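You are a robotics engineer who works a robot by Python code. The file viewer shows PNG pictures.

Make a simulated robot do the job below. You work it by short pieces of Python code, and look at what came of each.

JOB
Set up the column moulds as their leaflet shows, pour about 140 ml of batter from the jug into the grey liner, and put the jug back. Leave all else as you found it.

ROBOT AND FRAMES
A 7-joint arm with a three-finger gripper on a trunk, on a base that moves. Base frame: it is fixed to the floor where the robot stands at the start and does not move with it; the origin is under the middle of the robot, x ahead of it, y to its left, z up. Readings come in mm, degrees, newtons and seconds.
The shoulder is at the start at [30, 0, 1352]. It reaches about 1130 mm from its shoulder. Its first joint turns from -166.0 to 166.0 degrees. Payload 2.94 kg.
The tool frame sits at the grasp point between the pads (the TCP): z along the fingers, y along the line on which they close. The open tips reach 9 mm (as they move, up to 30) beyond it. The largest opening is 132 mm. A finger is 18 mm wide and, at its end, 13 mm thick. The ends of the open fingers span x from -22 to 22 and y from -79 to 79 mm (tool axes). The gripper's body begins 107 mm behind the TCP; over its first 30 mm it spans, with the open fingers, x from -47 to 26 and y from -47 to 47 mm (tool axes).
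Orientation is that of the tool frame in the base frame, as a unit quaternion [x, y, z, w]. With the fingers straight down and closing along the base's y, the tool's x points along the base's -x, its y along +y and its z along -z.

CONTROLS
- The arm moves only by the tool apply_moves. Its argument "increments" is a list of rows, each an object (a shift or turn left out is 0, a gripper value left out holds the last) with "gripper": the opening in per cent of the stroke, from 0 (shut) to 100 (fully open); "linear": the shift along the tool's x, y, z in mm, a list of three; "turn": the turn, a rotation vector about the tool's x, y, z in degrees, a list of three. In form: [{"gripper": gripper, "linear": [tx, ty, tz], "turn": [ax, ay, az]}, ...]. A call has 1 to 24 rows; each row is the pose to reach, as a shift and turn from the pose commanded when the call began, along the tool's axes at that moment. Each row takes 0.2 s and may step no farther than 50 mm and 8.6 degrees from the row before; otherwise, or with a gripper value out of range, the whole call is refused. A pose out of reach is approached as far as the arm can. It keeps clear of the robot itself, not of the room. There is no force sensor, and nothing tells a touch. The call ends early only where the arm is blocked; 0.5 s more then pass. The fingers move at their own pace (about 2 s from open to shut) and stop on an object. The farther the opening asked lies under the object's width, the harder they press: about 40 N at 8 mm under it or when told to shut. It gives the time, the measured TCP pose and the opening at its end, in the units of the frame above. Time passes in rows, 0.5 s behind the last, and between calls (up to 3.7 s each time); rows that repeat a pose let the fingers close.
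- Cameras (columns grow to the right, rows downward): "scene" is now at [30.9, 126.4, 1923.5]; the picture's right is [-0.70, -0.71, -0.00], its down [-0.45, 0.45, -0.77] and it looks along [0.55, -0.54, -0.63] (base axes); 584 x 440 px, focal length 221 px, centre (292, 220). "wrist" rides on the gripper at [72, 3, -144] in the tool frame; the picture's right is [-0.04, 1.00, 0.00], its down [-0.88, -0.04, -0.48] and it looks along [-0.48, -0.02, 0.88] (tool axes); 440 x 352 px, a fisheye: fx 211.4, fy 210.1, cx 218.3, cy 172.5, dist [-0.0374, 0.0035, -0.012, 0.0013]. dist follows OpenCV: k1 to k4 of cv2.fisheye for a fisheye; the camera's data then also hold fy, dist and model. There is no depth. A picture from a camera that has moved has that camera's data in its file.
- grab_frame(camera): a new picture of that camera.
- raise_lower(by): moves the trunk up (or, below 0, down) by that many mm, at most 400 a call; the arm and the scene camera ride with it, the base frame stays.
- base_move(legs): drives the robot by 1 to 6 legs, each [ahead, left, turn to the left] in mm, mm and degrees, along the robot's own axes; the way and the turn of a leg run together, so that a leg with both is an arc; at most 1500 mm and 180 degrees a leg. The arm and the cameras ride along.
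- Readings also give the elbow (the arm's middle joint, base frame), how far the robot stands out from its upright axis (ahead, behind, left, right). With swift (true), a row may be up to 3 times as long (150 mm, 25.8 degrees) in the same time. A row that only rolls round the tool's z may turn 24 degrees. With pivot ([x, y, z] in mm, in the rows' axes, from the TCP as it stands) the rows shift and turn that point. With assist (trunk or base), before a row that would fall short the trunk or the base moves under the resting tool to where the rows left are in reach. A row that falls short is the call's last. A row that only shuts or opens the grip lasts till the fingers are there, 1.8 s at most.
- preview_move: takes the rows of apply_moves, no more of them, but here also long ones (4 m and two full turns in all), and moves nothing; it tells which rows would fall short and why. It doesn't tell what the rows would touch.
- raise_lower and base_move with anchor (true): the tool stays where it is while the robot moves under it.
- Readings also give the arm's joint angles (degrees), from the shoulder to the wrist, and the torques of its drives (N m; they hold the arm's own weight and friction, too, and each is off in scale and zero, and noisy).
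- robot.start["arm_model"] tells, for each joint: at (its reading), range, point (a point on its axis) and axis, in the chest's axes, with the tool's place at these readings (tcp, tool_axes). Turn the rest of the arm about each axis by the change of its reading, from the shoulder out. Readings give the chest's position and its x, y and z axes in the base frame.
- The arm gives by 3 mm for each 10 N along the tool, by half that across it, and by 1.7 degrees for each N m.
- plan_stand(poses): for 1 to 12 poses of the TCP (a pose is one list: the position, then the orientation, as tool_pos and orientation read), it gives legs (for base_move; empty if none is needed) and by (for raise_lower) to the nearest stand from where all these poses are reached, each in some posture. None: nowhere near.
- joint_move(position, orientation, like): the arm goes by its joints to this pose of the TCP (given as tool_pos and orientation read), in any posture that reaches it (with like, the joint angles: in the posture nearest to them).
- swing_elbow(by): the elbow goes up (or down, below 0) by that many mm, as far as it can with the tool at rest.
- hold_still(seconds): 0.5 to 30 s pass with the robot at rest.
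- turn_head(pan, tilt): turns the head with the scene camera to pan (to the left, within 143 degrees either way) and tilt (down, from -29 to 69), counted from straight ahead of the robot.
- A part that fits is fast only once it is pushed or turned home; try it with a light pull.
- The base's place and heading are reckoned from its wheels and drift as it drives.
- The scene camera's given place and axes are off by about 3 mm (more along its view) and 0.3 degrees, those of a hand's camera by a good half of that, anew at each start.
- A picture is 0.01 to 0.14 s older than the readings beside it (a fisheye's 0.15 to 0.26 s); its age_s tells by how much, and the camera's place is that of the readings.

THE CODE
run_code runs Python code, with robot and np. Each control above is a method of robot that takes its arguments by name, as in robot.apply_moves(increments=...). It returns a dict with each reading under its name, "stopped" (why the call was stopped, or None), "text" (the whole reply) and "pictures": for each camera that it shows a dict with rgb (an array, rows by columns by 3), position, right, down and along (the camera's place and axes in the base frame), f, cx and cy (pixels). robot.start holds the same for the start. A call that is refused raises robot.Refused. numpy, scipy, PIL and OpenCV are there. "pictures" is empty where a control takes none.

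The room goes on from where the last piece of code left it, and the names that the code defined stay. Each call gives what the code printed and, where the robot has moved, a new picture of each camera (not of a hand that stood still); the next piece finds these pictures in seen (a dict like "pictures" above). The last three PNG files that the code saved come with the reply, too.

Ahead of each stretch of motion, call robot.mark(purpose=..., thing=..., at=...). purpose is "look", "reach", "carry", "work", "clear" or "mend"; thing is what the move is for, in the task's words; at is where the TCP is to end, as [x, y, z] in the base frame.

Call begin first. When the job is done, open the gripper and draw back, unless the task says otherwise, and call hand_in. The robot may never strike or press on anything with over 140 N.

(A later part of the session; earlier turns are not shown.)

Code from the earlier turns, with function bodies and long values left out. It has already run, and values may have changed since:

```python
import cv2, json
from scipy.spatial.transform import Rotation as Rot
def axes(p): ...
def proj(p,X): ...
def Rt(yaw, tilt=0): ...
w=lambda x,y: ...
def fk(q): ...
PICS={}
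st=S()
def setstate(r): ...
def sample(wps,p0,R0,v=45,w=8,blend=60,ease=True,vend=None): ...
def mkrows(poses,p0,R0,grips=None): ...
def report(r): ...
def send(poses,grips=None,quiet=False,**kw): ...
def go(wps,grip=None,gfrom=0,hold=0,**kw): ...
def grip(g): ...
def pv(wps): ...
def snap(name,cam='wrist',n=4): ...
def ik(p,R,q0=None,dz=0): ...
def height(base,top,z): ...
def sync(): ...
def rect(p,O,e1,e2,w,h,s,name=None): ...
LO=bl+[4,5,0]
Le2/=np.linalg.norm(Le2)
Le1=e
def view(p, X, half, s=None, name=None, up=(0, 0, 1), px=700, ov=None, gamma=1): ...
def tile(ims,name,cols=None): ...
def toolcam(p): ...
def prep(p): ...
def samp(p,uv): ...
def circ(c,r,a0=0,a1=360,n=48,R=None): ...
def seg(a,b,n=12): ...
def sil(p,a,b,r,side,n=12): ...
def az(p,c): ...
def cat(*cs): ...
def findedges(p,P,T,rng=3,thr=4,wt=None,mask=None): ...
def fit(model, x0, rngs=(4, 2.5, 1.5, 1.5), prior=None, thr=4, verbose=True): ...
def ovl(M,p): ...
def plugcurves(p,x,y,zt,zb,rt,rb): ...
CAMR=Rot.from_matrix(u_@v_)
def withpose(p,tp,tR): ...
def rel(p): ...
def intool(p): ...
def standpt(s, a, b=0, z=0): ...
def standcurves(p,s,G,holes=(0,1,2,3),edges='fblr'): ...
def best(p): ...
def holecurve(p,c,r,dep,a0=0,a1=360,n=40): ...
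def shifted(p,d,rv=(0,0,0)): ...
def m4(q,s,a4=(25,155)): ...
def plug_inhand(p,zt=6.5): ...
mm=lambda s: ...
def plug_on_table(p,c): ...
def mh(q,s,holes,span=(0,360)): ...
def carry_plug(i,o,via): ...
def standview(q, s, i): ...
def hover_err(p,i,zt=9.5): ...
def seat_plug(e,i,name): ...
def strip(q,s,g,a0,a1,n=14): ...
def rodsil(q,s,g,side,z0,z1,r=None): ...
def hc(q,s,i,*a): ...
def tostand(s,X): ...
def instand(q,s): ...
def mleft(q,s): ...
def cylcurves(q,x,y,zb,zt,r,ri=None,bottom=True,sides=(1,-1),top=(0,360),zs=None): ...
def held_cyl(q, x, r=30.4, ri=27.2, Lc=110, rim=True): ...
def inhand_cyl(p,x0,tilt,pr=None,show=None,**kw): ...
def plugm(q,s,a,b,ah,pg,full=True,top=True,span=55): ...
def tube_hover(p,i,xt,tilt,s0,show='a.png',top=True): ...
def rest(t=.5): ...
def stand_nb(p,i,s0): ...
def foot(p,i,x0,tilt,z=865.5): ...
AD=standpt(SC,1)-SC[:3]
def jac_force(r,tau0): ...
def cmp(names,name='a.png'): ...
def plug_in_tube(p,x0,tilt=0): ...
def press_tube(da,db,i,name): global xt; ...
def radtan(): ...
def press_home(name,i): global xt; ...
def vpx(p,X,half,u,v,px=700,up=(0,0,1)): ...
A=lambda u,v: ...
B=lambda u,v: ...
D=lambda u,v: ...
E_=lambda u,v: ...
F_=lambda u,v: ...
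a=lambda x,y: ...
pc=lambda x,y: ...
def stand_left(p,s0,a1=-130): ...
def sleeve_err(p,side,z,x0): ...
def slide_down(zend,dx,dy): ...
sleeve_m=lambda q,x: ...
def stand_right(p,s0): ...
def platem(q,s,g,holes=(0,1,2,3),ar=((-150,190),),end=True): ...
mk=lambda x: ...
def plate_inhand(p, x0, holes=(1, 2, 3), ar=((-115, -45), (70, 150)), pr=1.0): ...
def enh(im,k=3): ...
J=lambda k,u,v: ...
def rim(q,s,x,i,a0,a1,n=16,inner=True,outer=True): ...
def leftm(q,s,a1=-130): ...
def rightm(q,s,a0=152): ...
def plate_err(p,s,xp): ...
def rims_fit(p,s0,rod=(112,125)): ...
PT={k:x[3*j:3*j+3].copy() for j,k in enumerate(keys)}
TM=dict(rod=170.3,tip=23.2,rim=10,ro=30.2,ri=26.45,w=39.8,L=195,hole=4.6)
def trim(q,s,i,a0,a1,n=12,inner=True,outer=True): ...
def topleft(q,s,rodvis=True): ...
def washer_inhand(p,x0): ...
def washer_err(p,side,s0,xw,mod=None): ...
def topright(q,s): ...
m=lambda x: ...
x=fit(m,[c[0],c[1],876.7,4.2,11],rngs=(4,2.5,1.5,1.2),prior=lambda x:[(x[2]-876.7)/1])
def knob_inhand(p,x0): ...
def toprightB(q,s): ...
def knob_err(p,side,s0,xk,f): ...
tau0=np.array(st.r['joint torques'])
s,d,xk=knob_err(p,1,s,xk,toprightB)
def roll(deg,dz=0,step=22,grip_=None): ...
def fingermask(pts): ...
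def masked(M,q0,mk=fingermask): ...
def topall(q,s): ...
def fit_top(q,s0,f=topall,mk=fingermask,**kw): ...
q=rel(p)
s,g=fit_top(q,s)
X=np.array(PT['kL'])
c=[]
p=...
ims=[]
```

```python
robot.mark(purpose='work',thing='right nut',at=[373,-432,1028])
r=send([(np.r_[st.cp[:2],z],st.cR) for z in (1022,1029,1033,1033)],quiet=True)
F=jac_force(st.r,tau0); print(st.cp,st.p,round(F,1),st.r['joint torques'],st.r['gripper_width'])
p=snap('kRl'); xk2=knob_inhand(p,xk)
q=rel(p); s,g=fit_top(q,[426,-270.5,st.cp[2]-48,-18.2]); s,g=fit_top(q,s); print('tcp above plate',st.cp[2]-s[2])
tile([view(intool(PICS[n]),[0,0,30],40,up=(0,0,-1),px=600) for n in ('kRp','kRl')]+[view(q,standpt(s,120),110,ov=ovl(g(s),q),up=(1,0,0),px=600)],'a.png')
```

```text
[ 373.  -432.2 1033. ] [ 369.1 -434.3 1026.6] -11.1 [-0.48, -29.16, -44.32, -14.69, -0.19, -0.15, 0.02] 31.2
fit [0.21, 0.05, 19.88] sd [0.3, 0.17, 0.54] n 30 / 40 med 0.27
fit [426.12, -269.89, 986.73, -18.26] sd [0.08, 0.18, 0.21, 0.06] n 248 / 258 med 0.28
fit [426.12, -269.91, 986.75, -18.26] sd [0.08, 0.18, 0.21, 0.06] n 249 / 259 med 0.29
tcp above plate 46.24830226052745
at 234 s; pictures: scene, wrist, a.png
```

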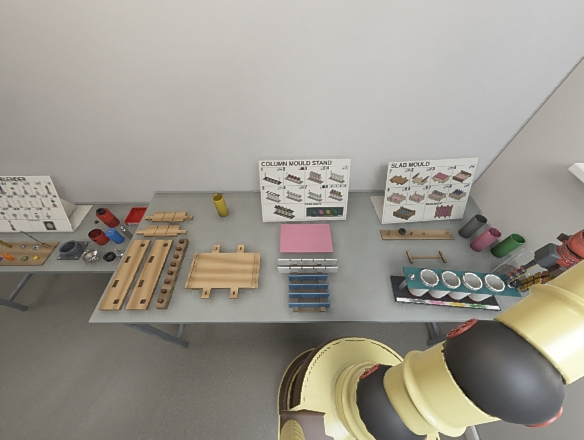

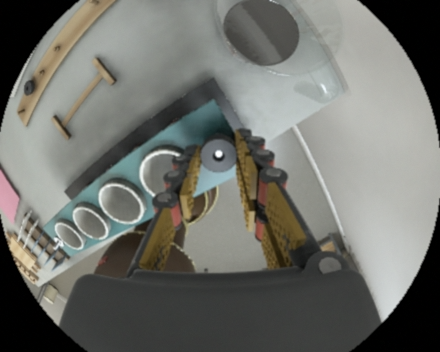

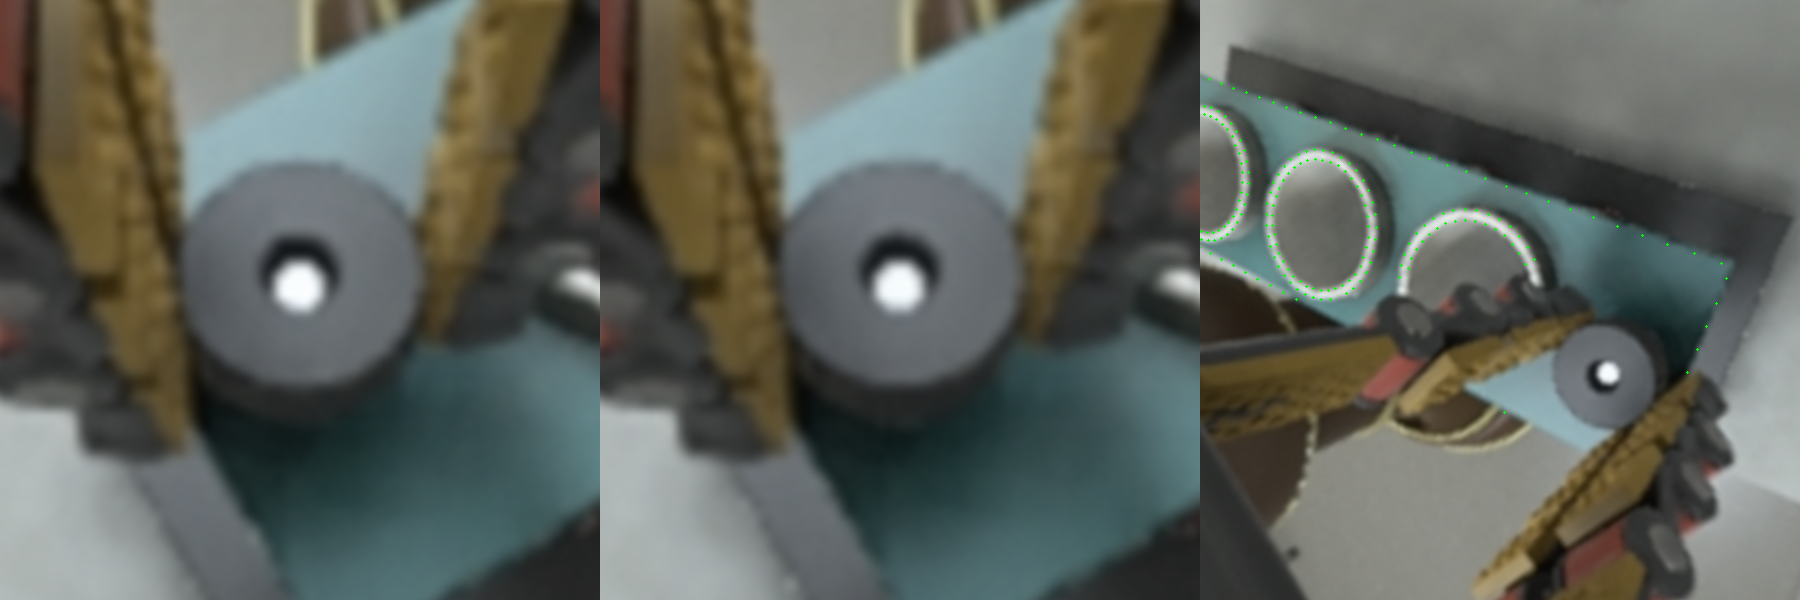

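```python
robot.mark(purpose='work',thing='right nut',at=[373,-432,1027])
def rollposes(p0,R0,deg,dz=0,step=23.5,ease=True):
    n=max(1,int(np.ceil(abs(deg)/step)))
    if ease and n>3:
        n=int(np.ceil(abs(deg)/step+.9)); w=np.ones(n); w[0]=.6; w[-1]=.5
    else: w=np.ones(n)
    t=np.cumsum(w)/w.sum()
    return [(p0+[0,0,dz*u],R0*Rot.from_rotvec([0,0,np.radians(deg*u)])) for u in t]
def rep(r):
    e=np.degrees((st.cR.inv()*st.R).as_rotvec())
    print('cmd',np.round(st.cp,1),'meas',st.p,'F',round(jac_force(r,tau0),1),'J7',r['joint angles'][6],'tau',r['joint torques'][4:],'w',r['gripper_width'],'rot err',np.round(e,1),r['stopped'])
def sendroll(poses,grips):
    # rows are relative to the pose at the start of a call, so keep each call under half a turn
    out=None; i=0
    while i<len(poses):
        j=i; tot=0; R=st.cR
        while j<len(poses):
            a=np.degrees((R.inv()*poses[j][1]).magnitude())
            if tot+a>175: break
            tot+=a; R=poses[j][1]; j+=1
        out=send(poses[i:j],grips[i:j],quiet=True); i=j
        if out['stopped']: break
    return out
p0=np.r_[st.cp[:2],1027.5]
# try whether rows beyond 180 degrees are accepted, by preview only
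rows=[{'linear':[0,0,0],'turn':[0,0,-a]} for a in np.arange(22,309,22.)]
print(robot.preview_move(increments=rows)['text'])
```

```text
every row is in reach
at 234 s; pictures: scene, wrist
```

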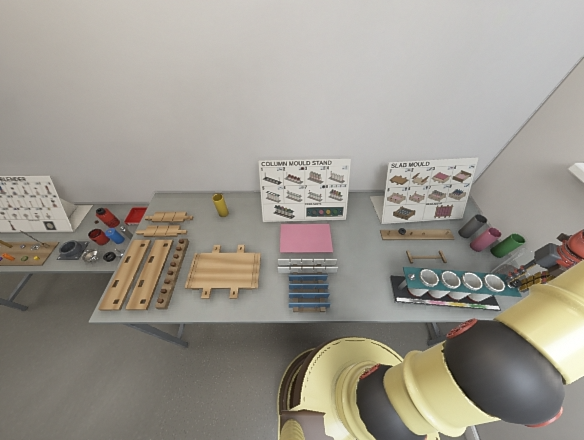

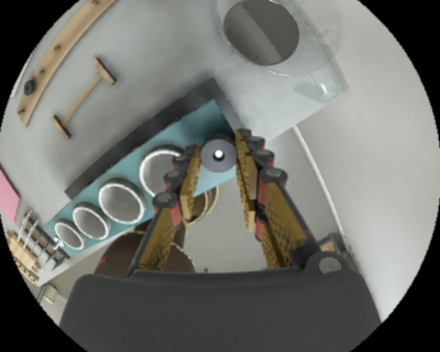

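```python
def windback(z,deg,dz=0):
    p0=np.r_[st.cp[:2],z]; R0=st.cR
    P=[]; G_=[]
    if abs(z-st.cp[2])>.05: P.append((p0,R0)); G_.append(None)
    P.append((p0,R0)); G_.append(31)
    rp=rollposes(p0,R0,-deg,dz); P+=rp; G_+=[31]*len(rp)
    P.append(rp[-1]); G_.append(16)
    r=send(P,G_,quiet=True); rep(r); return r
r=windback(1027.5,308)
p=snap('kRw1'); xk2=knob_inhand(p,xk)
q=rel(p); s,g=fit_top(q,[425.4,-271,st.cp[2]-46,-18.2]); s,g=fit_top(q,s); print('tcp above plate',st.cp[2]-s[2],'nut top above plate',st.cp[2]-s[2]-xk2[2])
tile([view(intool(PICS[n]),[0,0,25],25,up=(0,0,-1),px=700) for n in ('kRh3','kRw1')],'a.png')
```

```text
cmd [ 373.  -432.2 1027.5] meas [ 371.8 -433.9 1027.8] F 1.3 J7 -156.1 tau [-0.22, 0.03, 0.03] w 31.2 rot err [-0.2  0.   0.1] None
fit [0.13, -0.24, 20.11] sd [0.25, 0.15, 0.51] n 32 / 40 med 0.11
fit [425.95, -269.36, 980.07, -18.44] sd [0.19, 0.29, 0.33, 0.13] n 119 / 124 med 0.25
fit [425.98, -269.37, 980.05, -18.45] sd [0.19, 0.3, 0.33, 0.13] n 119 / 124 med 0.24
tcp above plate 47.4490066328018 nut top above plate 27.335468937162805
at 239 s; pictures: scene, wrist, a.png
```

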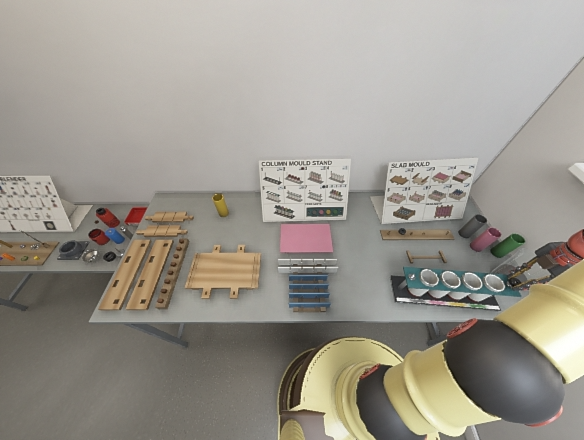

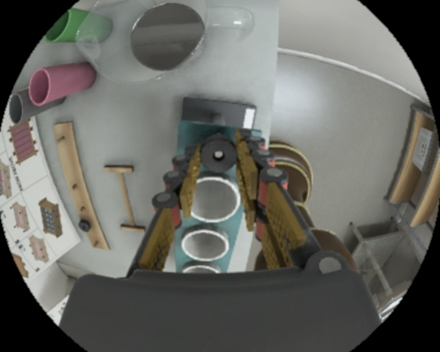

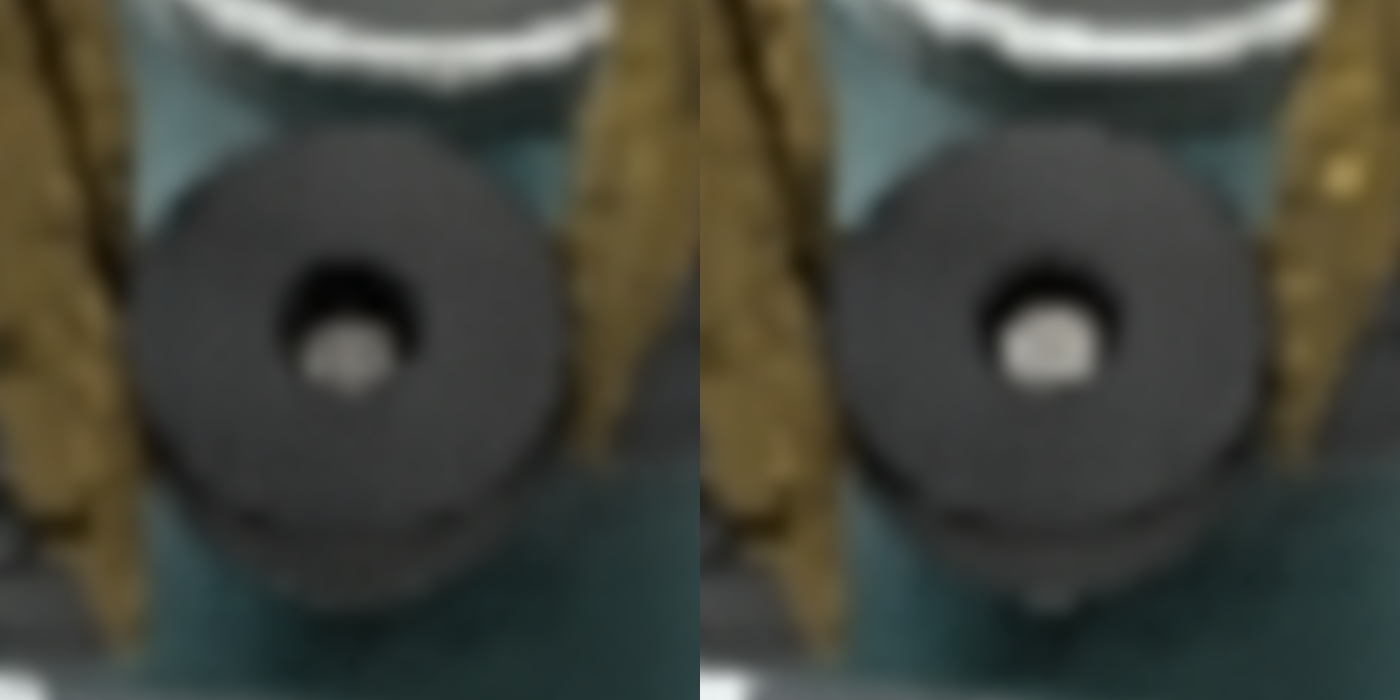

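```python
robot.mark(purpose='work',thing='right nut',at=[373,-432,1025])
def stroke(parts,pitch=2.0,lim=.25):
    for d in parts:
        r=send(rollposes(st.cp.copy(),st.cR,d,-pitch*d/360,ease=False),None,quiet=True); rep(r)
        if abs(r['joint torques'][6])>lim or r['stopped']: return True
    return False
tight=stroke([164,146])
p=snap('kRs2'); xk2=knob_inhand(p,xk)
tile([view(intool(PICS[n]),[0,0,25],25,up=(0,0,-1),px=700) for n in ('kRl','kRs2')],'a.png')
```

```text
cmd [ 373.  -432.2 1026.6] meas [ 369.5 -435.7 1028.8] F 5.1 J7 8.0 tau [0.39, 1.28, 0.04] w 31.2 rot err [ 0.  -0.5  0.3] None
cmd [ 373.  -432.2 1025.8] meas [ 370.6 -434.4 1025.7] F 2.3 J7 154.1 tau [0.28, -0.08, 0.04] w 31.2 rot err [-0.1 -0.2  0.2] None
fit [0.29, 0.12, 19.82] sd [0.25, 0.21, 0.52] n 27 / 40 med 0.19
at 243 s; pictures: scene, wrist, a.png
```

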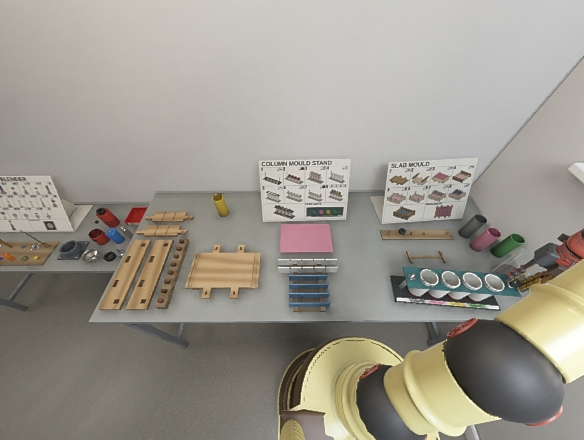

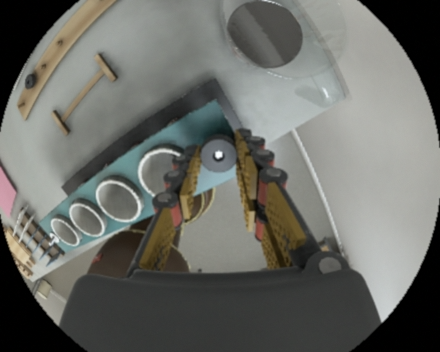

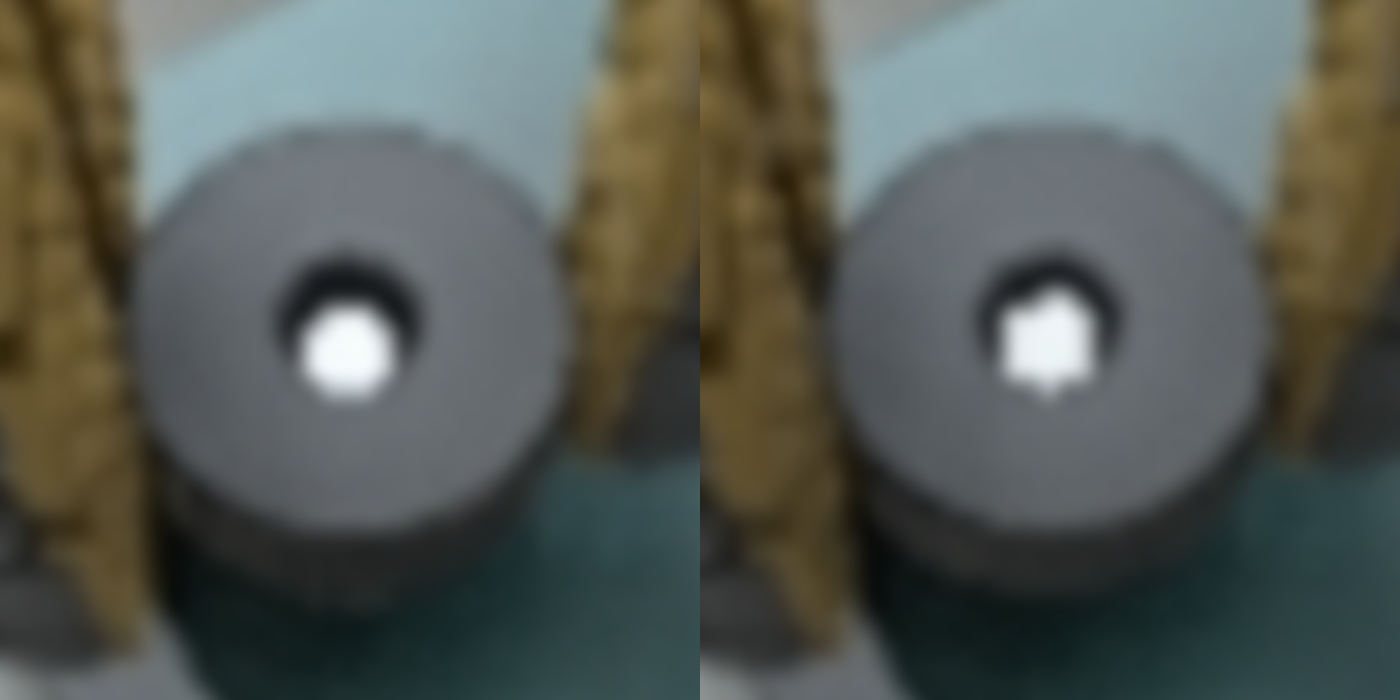

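```python
robot.mark(purpose='work',thing='right nut',at=[373,-432,1024])
for k in (3,4):
    windback(st.cp[2],314 if k==3 else 316)
    p=snap(f'kRw{k}')
    tight=stroke([164,152],pitch=1.25)
    p=snap(f'kRs{k}')
    if tight: break
xk2=knob_inhand(p,xk)
tile([view(intool(PICS[n]),[0,0,25],25,up=(0,0,-1),px=450) for n in ('kRh3','kRw1','kRw3',f'kRw{k}','kRl','kRs2','kRs3',f'kRs{k}')],'a.png',4)
```

```text
cmd [ 373.  -432.2 1025.8] meas [ 370.5 -434.6 1027.5] F 0.2 J7 -160.2 tau [-0.08, -0.12, 0.0] w 31.2 rot err [-0.2  0.  -0. ] None
cmd [ 373.  -432.2 1025.2] meas [ 371.1 -436.  1024.5] F 4.2 J7 3.9 tau [0.36, 0.85, 0.06] w 31.2 rot err [ 0.1 -0.1  0.2] None
cmd [ 373.  -432.2 1024.7] meas [ 371.  -432.9 1025.5] F 2.0 J7 156.1 tau [0.19, 0.3, 0.0] w 31.2 rot err [-0.2 -0.1  0.4] None
cmd [ 373.  -432.2 1024.7] meas [ 369.6 -433.9 1026. ] F 0.1 J7 -160.0 tau [-0.21, -0.08, 0.06] w 31.2 rot err [-0.4 -0.1  0.3] None
cmd [ 373.  -432.2 1024.1] meas [ 369.8 -435.6 1024.3] F 4.4 J7 4.2 tau [0.19, 0.83, 0.05] w 31.2 rot err [ 0.2 -0.3  0.4] None
cmd [ 373.  -432.2 1023.6] meas [ 369.3 -434.6 1024.5] F 1.2 J7 156.1 tau [0.4, 0.11, 0.0] w 31.2 rot err [-0.  -0.1  0.3] None
fit [-0.03, -0.21, 19.88] sd [0.27, 0.18, 0.52] n 31 / 40 med 0.2
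at 261 s; pictures: scene, wrist, a.png
```

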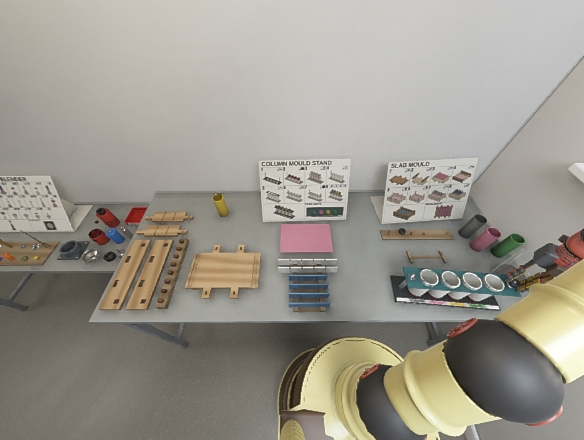

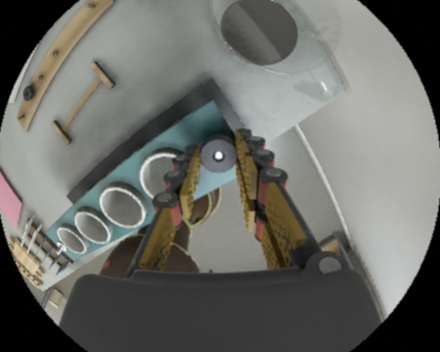

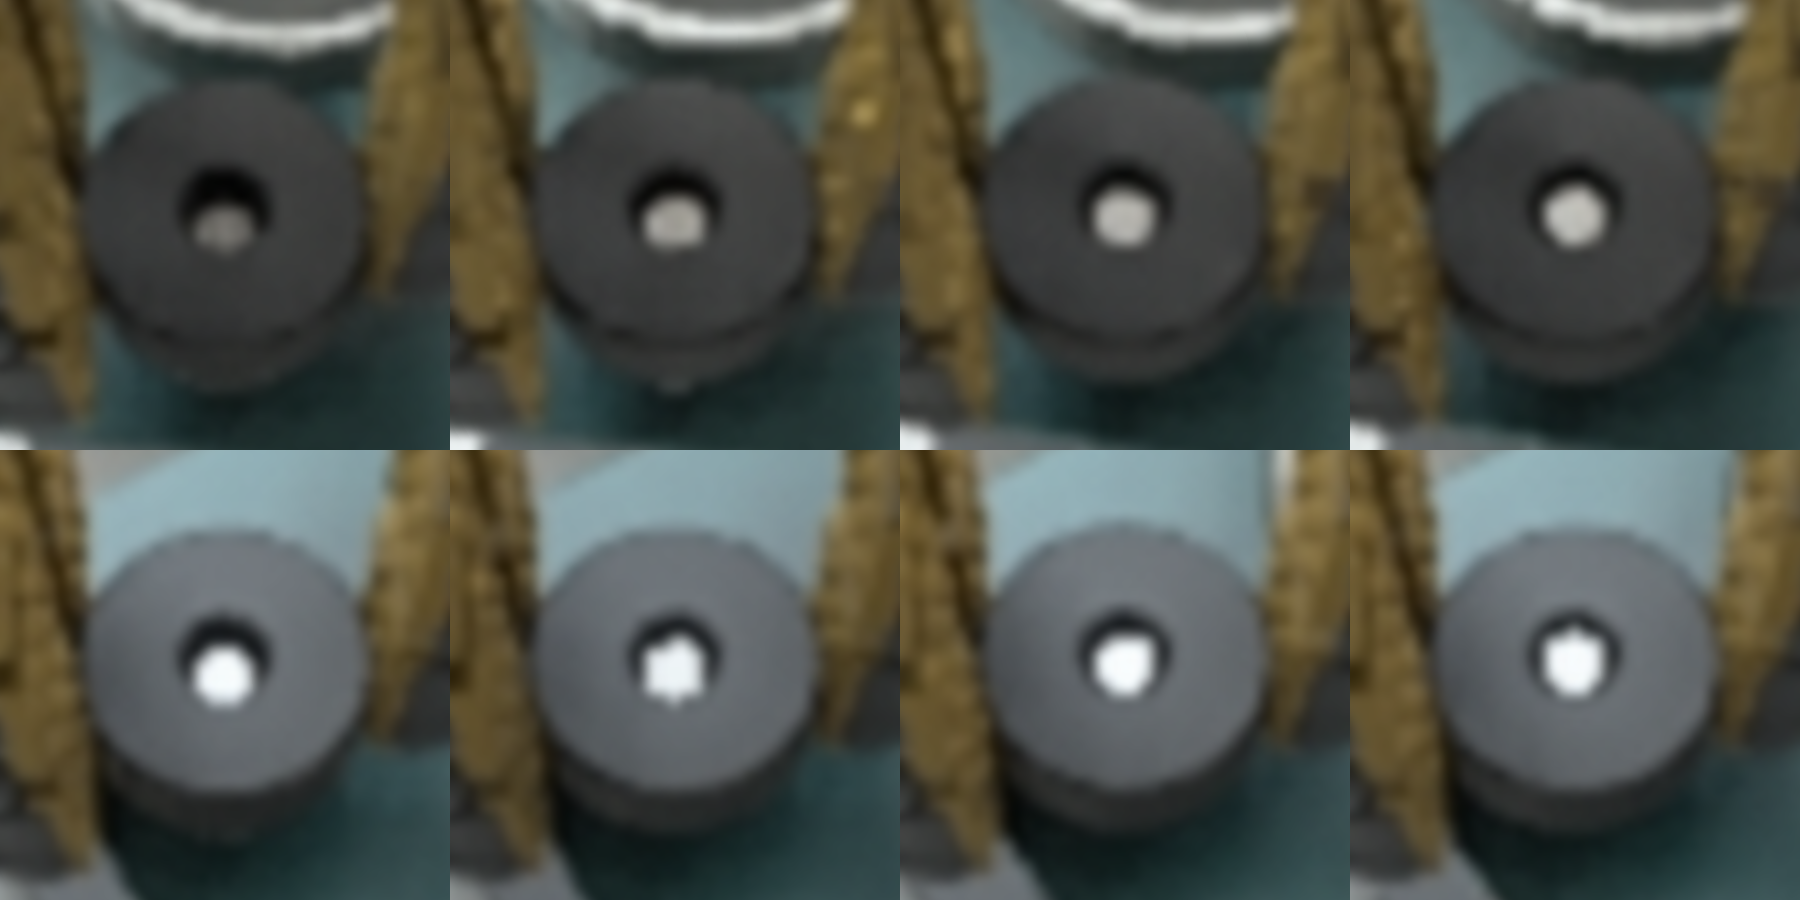

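```python
robot.mark(purpose='work',thing='right nut',at=[373,-432,1023])
for k in (5,6):
    windback(st.cp[2],316,dz=1023.6-st.cp[2])
    p=snap(f'kRw{k}')
    tight=stroke([164,152] if k==5 else [117,105,94],pitch=1.15)
    p=snap(f'kRs{k}')
    if tight: break
xk2=knob_inhand(p,xk)
tile([view(intool(PICS[n]),[0,0,25],25,up=(0,0,-1),px=450) for n in ('kRw4','kRw5',f'kRw{k}','kRs4','kRs5',f'kRs{k}')],'a.png',3)
```

```text
cmd [ 373.  -432.2 1023.6] meas [ 370.9 -434.4 1023.9] F 0.6 J7 -160.0 tau [0.0, -0.14, 0.0] w 31.2 rot err [-0.2 -0.2  0.3] None
cmd [ 373.  -432.2 1023.1] meas [ 370.4 -436.9 1023. ] F 3.5 J7 3.7 tau [0.21, 1.4, 0.11] w 31.2 rot err [-0.1 -0.5  0.2] None
cmd [ 373.  -432.2 1022.6] meas [ 370.2 -435.1 1023. ] F 2.1 J7 155.4 tau [0.4, 0.5, 0.37] w 31.2 rot err [-0.4  0.  -0.6] None
fit [-1.36, -0.04, 19.78] sd [0.31, 0.21, 0.55] n 28 / 40 med 0.29
at 270 s; pictures: scene, wrist, a.png
```

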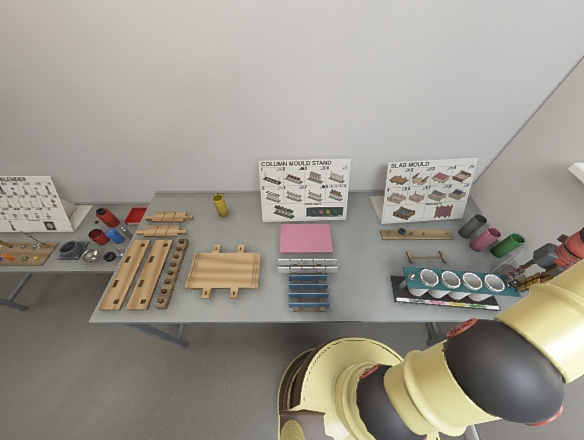

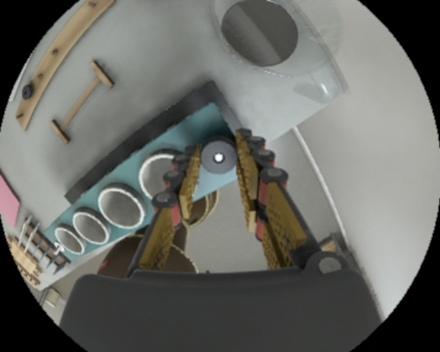

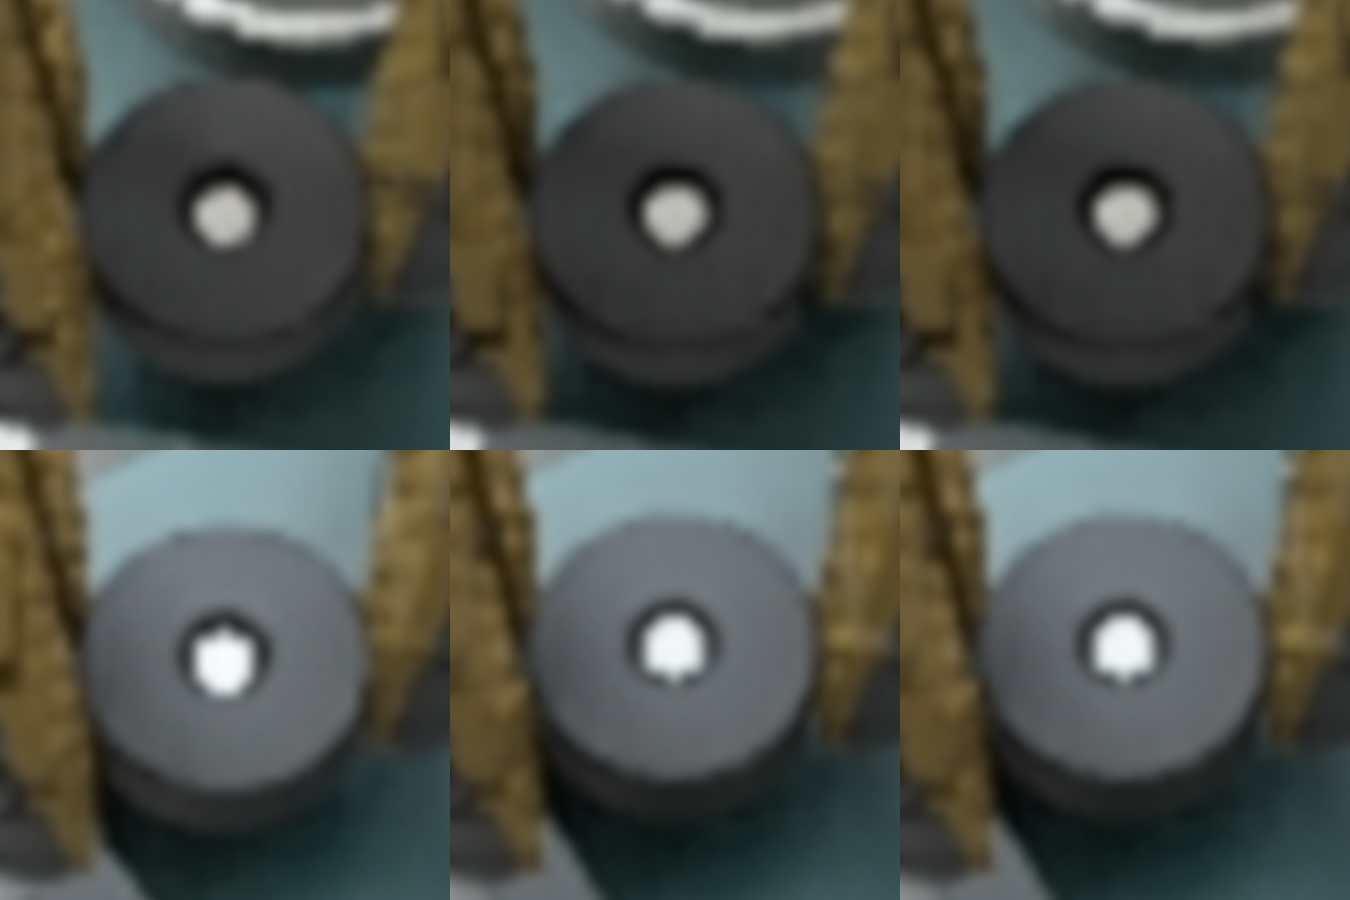

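```python
robot.mark(purpose='work',thing='right nut',at=[373,-432,1023])
windback(st.cp[2],75,dz=1023.3-st.cp[2])
p=snap('kRw6')
for d in (20,45):
    r=send(rollposes(st.cp.copy(),st.cR,d,0,ease=False),None,quiet=True); rep(r)
p=snap('kRs6'); xk2=knob_inhand(p,xk)
tile([view(intool(PICS[n]),[0,0,25],30,up=(0,0,-1),px=550) for n in ('kRs5','kRw6','kRs6')],'a.png',3)
```

```text
cmd [ 373.  -432.2 1023.3] meas [ 369.6 -434.  1022.9] F 0.3 J7 80.8 tau [-0.01, -0.04, -0.04] w 31.2 rot err [ 0.1 -0.1 -0.1] None
cmd [ 373.  -432.2 1023.3] meas [ 369.3 -434.3 1022.9] F 2.0 J7 100.2 tau [0.28, 0.32, 0.48] w 31.2 rot err [-0.2 -0.1 -0.6] None
cmd [ 373.  -432.2 1023.3] meas [ 369.1 -434.5 1023.1] F 1.7 J7 145.0 tau [0.38, 0.57, 0.41] w 31.2 rot err [-0.4  0.4 -0.6] None
fit [-1.19, 0.05, 20.05] sd [0.31, 0.19, 0.55] n 23 / 40 med 0.17
at 274 s; pictures: scene, wrist, a.png
```

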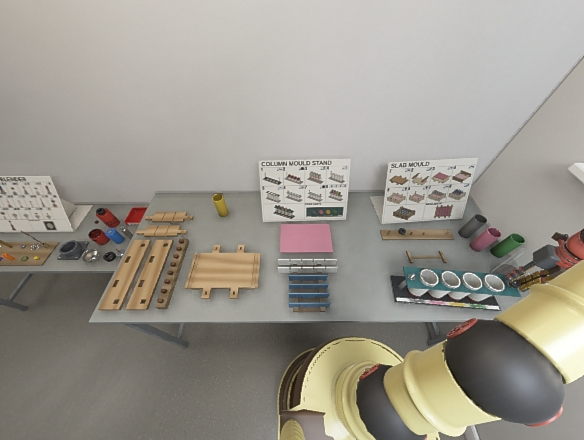

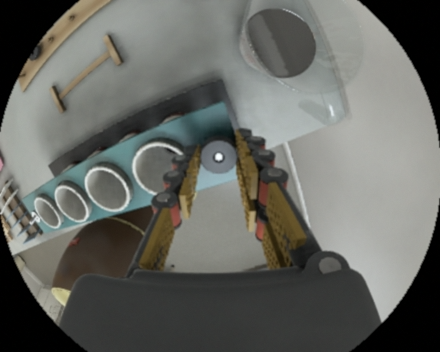

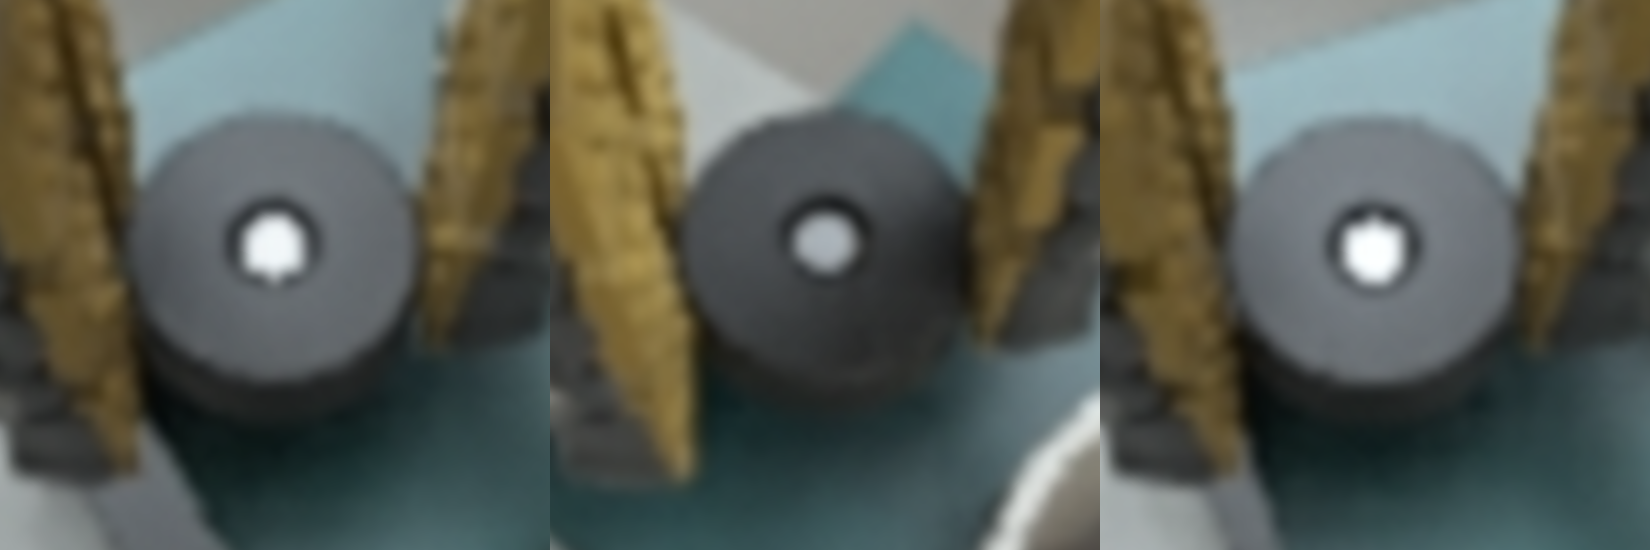

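```python
def yawof(R):
    v=-R.apply([1,0,0.]); return np.degrees(np.arctan2(v[1],v[0]))
y0=yawof(st.cR); y0=y0-360 if y0>100 else y0; print(y0)
robot.mark(purpose='clear',thing='right nut',at=[373,-432,1060])
send([(st.cp,st.cR)],[35],quiet=True)
KL=np.array([725.9,-262.3,930.])
robot.mark(purpose='reach',thing='left nut',at=[725.9,-262.3,896.8])
wps=[(np.r_[st.cp[:2],1068],Rt(y0+8),25),([540,-350,1060],Rt(-120),60),(KL+[-15,-7,60],Rt(-22),40),(KL,Rt(-13))]
r=go(wps,w=20,hold=1)
p=snap('kL'); q=rel(p)
m=lambda x:[(q,circ(x,16.05,n=40)),(q,circ(x,4.25,n=14))]
x=fit(m,[725.9,-262.3,876.7],rngs=(4,2.5,1.5,1.2),prior=lambda x:[(x[2]-876.7)/.7])
view(q,x,40,ov=ovl(m(x),q),name='a.png')
```

```text
-220.00000000000006
Traceback (most recent call last):
  File "code141", line 9, in <module>
    r=go(wps,w=20,hold=1)
  File "code9", line 55, in go
    return send(poses,grips,**sk)
  File "code9", line 46, in send
    r=robot.apply_moves(increments=mkrows(poses[i0:i1],st.cp,st.cR,None if grips is None else grips[i0:i1]),**kw)
Refused: row 2 steps farther than a row can; nothing moved
at 275 s; pictures: scene, wrist
```

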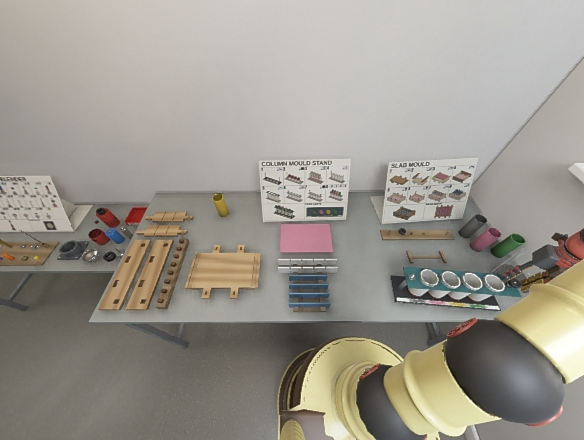

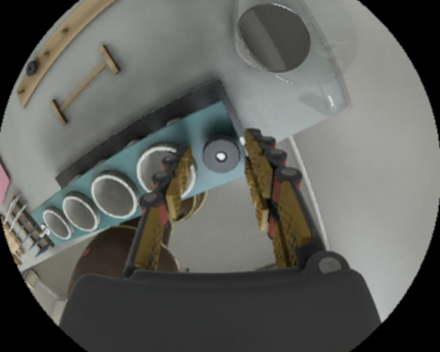

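```python
robot.mark(purpose='reach',thing='left nut',at=[725.9,-262.3,896.8])
wps=[(np.r_[st.cp[:2],1068],Rt(y0+12),20),([540,-350,1065],Rt(-120),60),(KL+[-15,-7,60],Rt(-30),40),(KL,Rt(-13))]
r=go(wps,w=8.4,hold=1)
p=snap('kL'); q=rel(p)
m=lambda x:[(q,circ(x,16.05,n=40)),(q,circ(x,4.25,n=14))]
x=fit(m,[725.9,-262.3,876.7],rngs=(4,2.5,1.5,1.2),prior=lambda x:[(x[2]-876.7)/.7])
view(q,x,40,ov=ovl(m(x),q),name='a.png');
```

```text
t 281.8 pos [ 722.4 -262.1  930.3] err [-3.5  0.2  0.3] rot err [-0.01, -0.11, 0.26] grip 45.9 stop None 
  q [28.5, 37.6, 25.6, 65.3, 0.0, 51.2, -28.7] tau [0.52, -25.82, -36.27, -10.13, -0.05, -0.01, -0.07] trunk 289.0
fit [726.4, -263.47, 877.17] sd [0.24, 0.12, 0.58] n 48 / 54 med 0.16
at 282 s; pictures: scene, wrist, a.png
```

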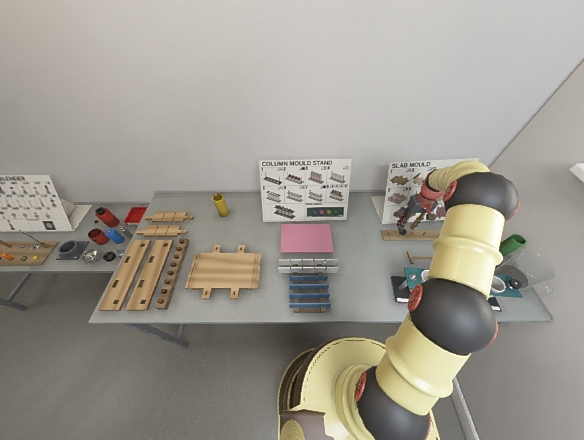

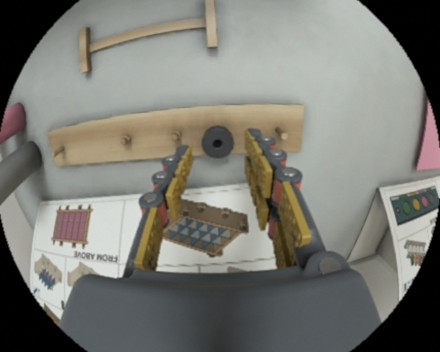

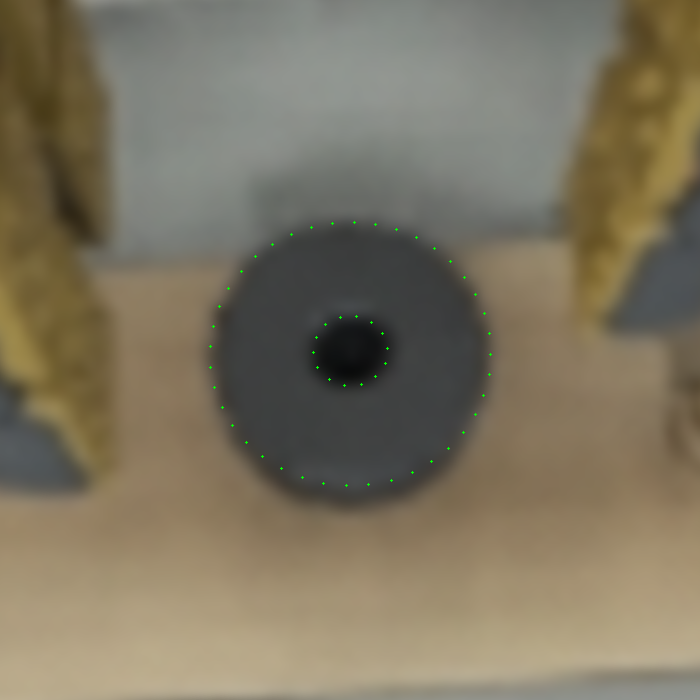

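```python
robot.mark(purpose='reach',thing='left nut',at=[726.3,-263.3,897.0])
P=sample([([726.3,-263.3,897.0],Rt(-13))],st.cp,st.cR,v=17); P+=[P[-1]]
send(P,[35]*(len(P)-1)+[16])
p=snap('kLg'); xk=knob_inhand(p,[.3,0,20.2])
if 30<st.r['gripper_width']<32.5:
    TL=np.array([475.5,-109.8,1047.5]); RKL=Rt(111)
    robot.mark(purpose='carry',thing='left nut',at=[475.5,-109.8,1029])
    go([(st.cp+[0,0,40],Rt(-13),14),([640,-205,1040],Rt(35),70),(TL+[12,-6,16],Rt(102),14),(TL,RKL)],w=8.4,hold=1)
    p=snap('kLh')
    def topL(q,s):
        M=[(q,seg(standpt(s,-187,sg*TM['w']),standpt(s,0,sg*TM['w']),30)) for sg in (-1,1)]
        M+=[(q,seg(standpt(s,-TM['L'],-36,0),standpt(s,-TM['L'],36,0),10))]
        for i in (0,1): M+=trim(q,s,i,0,360,40)
        return M
    def knobmask(pts): return fingermask(pts)&(np.hypot(pts[:,0]-218.5,(pts[:,1]-153))>23)
    q=rel(p); s,g=fit_top(q,[424.5,-271.3,981,-18],topL,knobmask); s,g=fit_top(q,s,topL,knobmask); xk=knob_inhand(p,xk)
    Rm=Rot.from_matrix(axes(q))*CAMR.inv(); d=tostand(s,p['cp']+Rm.apply(xk+[0,0,18]))-[-TM['rod'],0,TM['tip']]; print('foot rel tip',d.round(2))
    view(q,standpt(s,-130),95,ov=ovl(g(s),q),up=(1,0,0),name='a.png',px=1000)
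```

```text
t 283.9 pos [ 724.6 -265.4  895.7] err [-1.7 -2.1 -1.3] rot err [0.11, -0.01, 0.14] grip 31.1 stop None 
  q [28.5, 40.6, 26.2, 63.9, 0.1, 49.2, -28.7] tau [0.12, -26.47, -35.95, -9.72, -0.05, -0.01, 0.03] trunk 289.0
fit [0.91, -0.01, 19.88] sd [0.22, 0.13, 0.49] n 39 / 40 med 0.18
t 287.9 pos [ 474.3 -110.2 1048.4] err [-1.2 -0.4  0.9] rot err [-0.25, 0.04, -0.06] grip 31.1 stop None 
  q [35.2, -7.7, 34.6, 109.7, -0.2, 43.1, -159.1] tau [-0.66, -12.54, -28.09, -8.86, -0.16, 0.06, 0.02] trunk 289.0
fit [422.43, -270.66, 982.01, -18.46] sd [0.12, 0.07, 0.2, 0.07] n 211 / 212 med 0.2
fit [422.43, -270.66, 982.05, -18.47] sd [0.12, 0.07, 0.2, 0.07] n 210 / 211 med 0.21
fit [0.83, -0.07, 20.15] sd [0.24, 0.13, 0.49] n 37 / 40 med 0.17
foot rel tip [ 1.7 -0.   4.1]
at 288 s; pictures: scene, wrist, a.png
```

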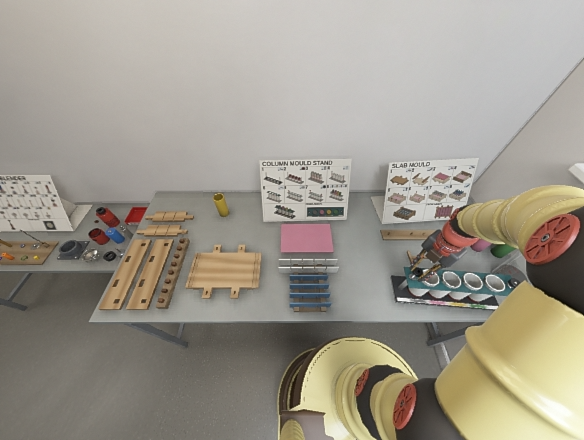

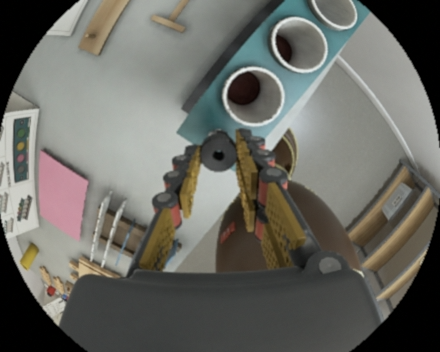

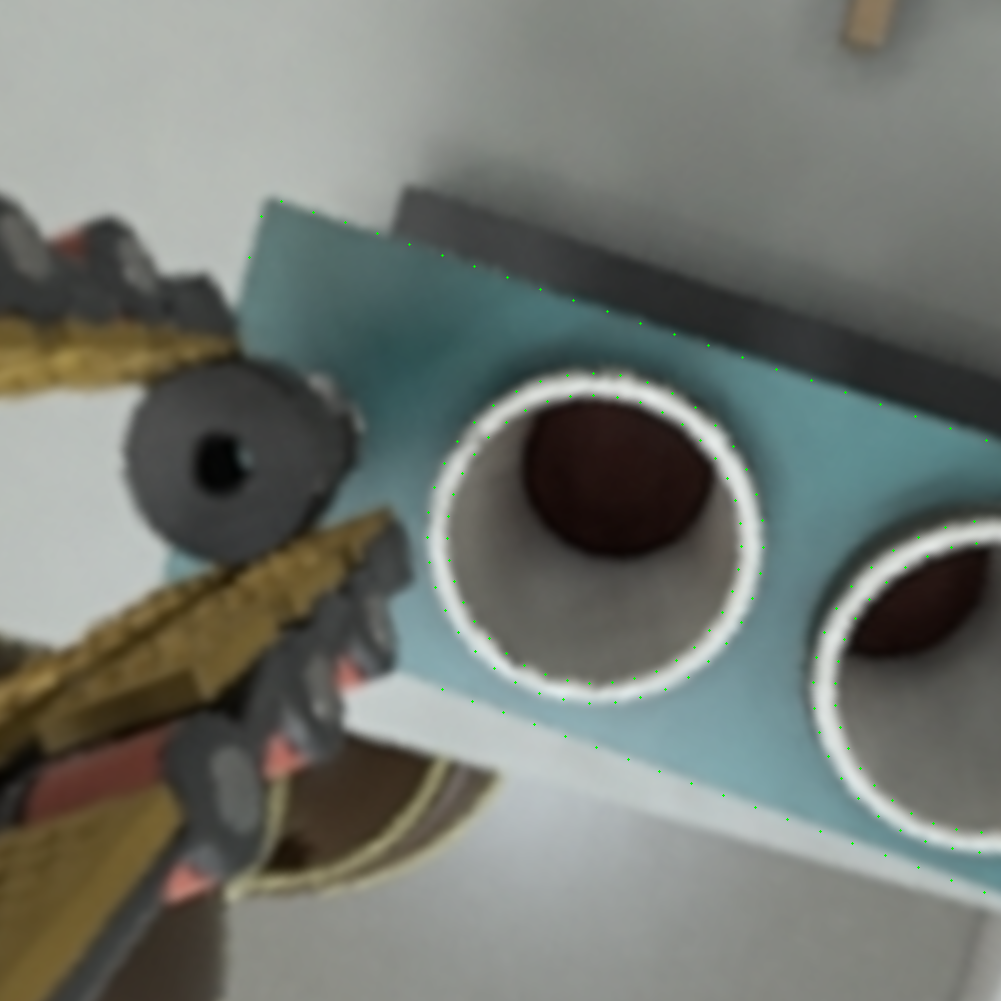

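```python
tau0=np.array(st.r['joint torques'])
c=st.cp-1.5*AD
robot.mark(purpose='carry',thing='left nut',at=[c[0],c[1],1029])
r=send([(c+[0,0,-1.5],RKL),(c+[0,0,-4],RKL),(c+[0,0,-9],RKL)],quiet=True); rep(r)
if jac_force(r,tau0)<3.5 and st.p[2]<1041:
    r=send([(np.r_[c[:2],z],RKL) for z in (1033,1028,1025)],quiet=True); rep(r)
p=snap('kLh2'); xk=knob_inhand(p,xk)
view(intool(p),[0,0,25],30,up=(0,0,-1),px=700,name='a.png');
```

```text
cmd [ 476.  -108.4 1038.5] meas [ 474.8 -108.7 1037.8] F -0.1 J7 -158.8 tau [-0.16, -0.08, -0.01] w 31.1 rot err [-0.2  0.1  0.1] None
cmd [ 476.  -108.4 1025. ] meas [ 475.3 -109.6 1028.4] F 6.7 J7 -158.7 tau [0.11, -0.08, -0.02] w 31.1 rot err [-0.3  0.2  0.1] None
fit [1.09, -0.02, 19.88] sd [0.26, 0.16, 0.51] n 34 / 40 med 0.2
at 290 s; pictures: scene, wrist, a.png
```

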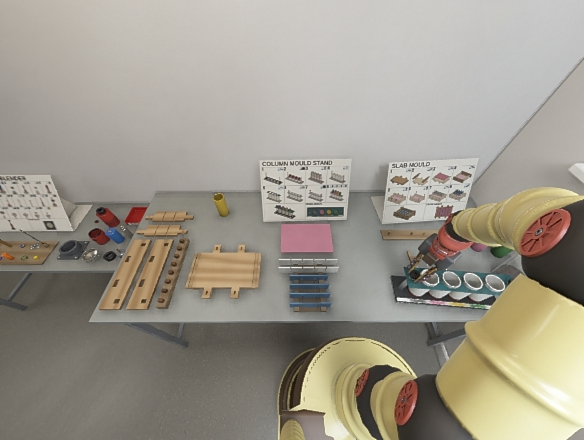

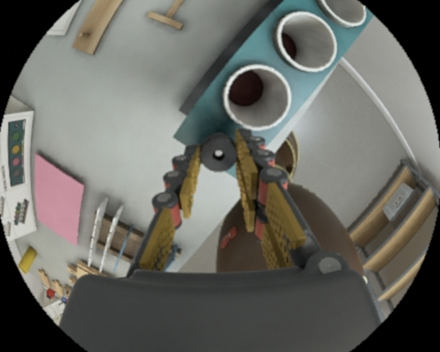

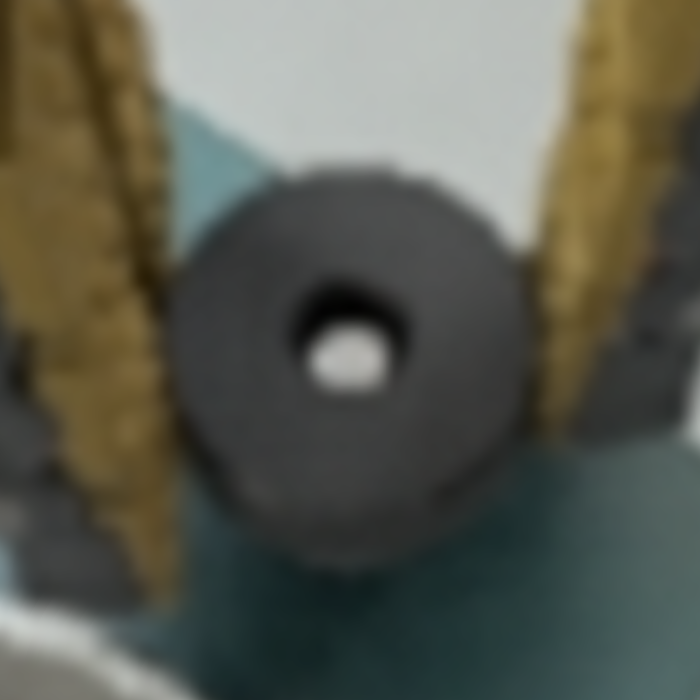

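```python
robot.mark(purpose='work',thing='left nut',at=[476,-109,1023])
off=np.array([.8,0,0]); ax_=st.cp+st.cR.apply(off)
P=[(p_-st.cp+ax_-R_.apply(off),R_) for p_,R_ in rollposes(st.cp.copy(),st.cR,317,-.5)]
r=send(P,None,quiet=True); rep(r); snap('kLs1')
def windback2(xy,z,deg):
    p0=np.r_[st.cp[:2],z]; R0=st.cR; P=[]; G_=[]
    if abs(z-st.cp[2])>1.: P.append((p0,R0)); G_.append(None)
    else: p0=st.cp.copy()
    P.append((p0,R0)); G_.append(31)
    rp=rollposes(p0,R0,-deg); n=len(rp); rp=[(p_+(np.r_[xy,z]-p0)*(i+1)/n,R_) for i,(p_,R_) in enumerate(rp)]
    P+=rp; G_+=[31]*n; P.append(rp[-1]); G_.append(16)
    r=send(P,G_,quiet=True); rep(r); return r
for k,z in ((2,1027.2),(3,1026.0),(4,1024.9)):
    windback2(ax_[:2],z,318); snap(f'kLw{k}')
    r=send(rollposes(st.cp.copy(),st.cR,318,-1.1),None,quiet=True); rep(r); snap(f'kLs{k}')
    if abs(r['joint torques'][6])>.25: break
xk2=knob_inhand(PICS[f'kLs{k}'],xk)
tile([view(intool(PICS[n]),[0,0,25],25,up=(0,0,-1),px=450) for n in ('kLh2','kLw2','kLw3',f'kLw{k}','kLs1','kLs2','kLs3',f'kLs{k}')],'a.png',4)
```

```text
cmd [ 475.5 -108.8 1024.5] meas [ 472.7 -109.8 1025.8] F 5.6 J7 157.8 tau [0.1, -0.29, -0.02] w 31.1 rot err [-0.2 -0.3 -0.1] None
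cmd [ 476.3 -109.1 1027.2] meas [ 474.2 -110.7 1027.4] F 0.8 J7 -160.5 tau [-0.59, 0.16, -0.01] w 31.1 rot err [ 0.1 -0.2 -0. ] None
cmd [ 476.3 -109.1 1026.1] meas [ 473.6 -110.5 1025.5] F 2.7 J7 158.4 tau [0.13, 0.29, -0.02] w 31.1 rot err [-0.2 -0.2  0.3] None
cmd [ 476.3 -109.1 1026. ] meas [ 475.6 -111.9 1025.6] F -0.1 J7 -160.4 tau [-0.12, -0.09, 0.04] w 31.1 rot err [ 0.2  0.  -0.2] None
cmd [ 476.3 -109.1 1024.9] meas [ 473.7 -112.3 1024. ] F 1.1 J7 157.9 tau [0.24, 0.34, 0.01] w 31.1 rot err [-0.  -0.1  0.1] None
cmd [ 476.3 -109.1 1024.9] meas [ 474.7 -111.7 1024.1] F -2.1 J7 -160.2 tau [-0.49, 0.06, 0.06] w 31.1 rot err [-0.2 -0.1 -0. ] None
cmd [ 476.3 -109.1 1023.8] meas [ 473.8 -111.7 1023.1] F -3.1 J7 158.0 tau [0.17, -0.54, 0.15] w 31.1 rot err [-0.1 -0.1  0.1] None
fit [-0.75, -0.11, 19.86] sd [0.32, 0.18, 0.56] n 24 / 40 med 0.14
at 319 s; pictures: scene, wrist, a.png
```

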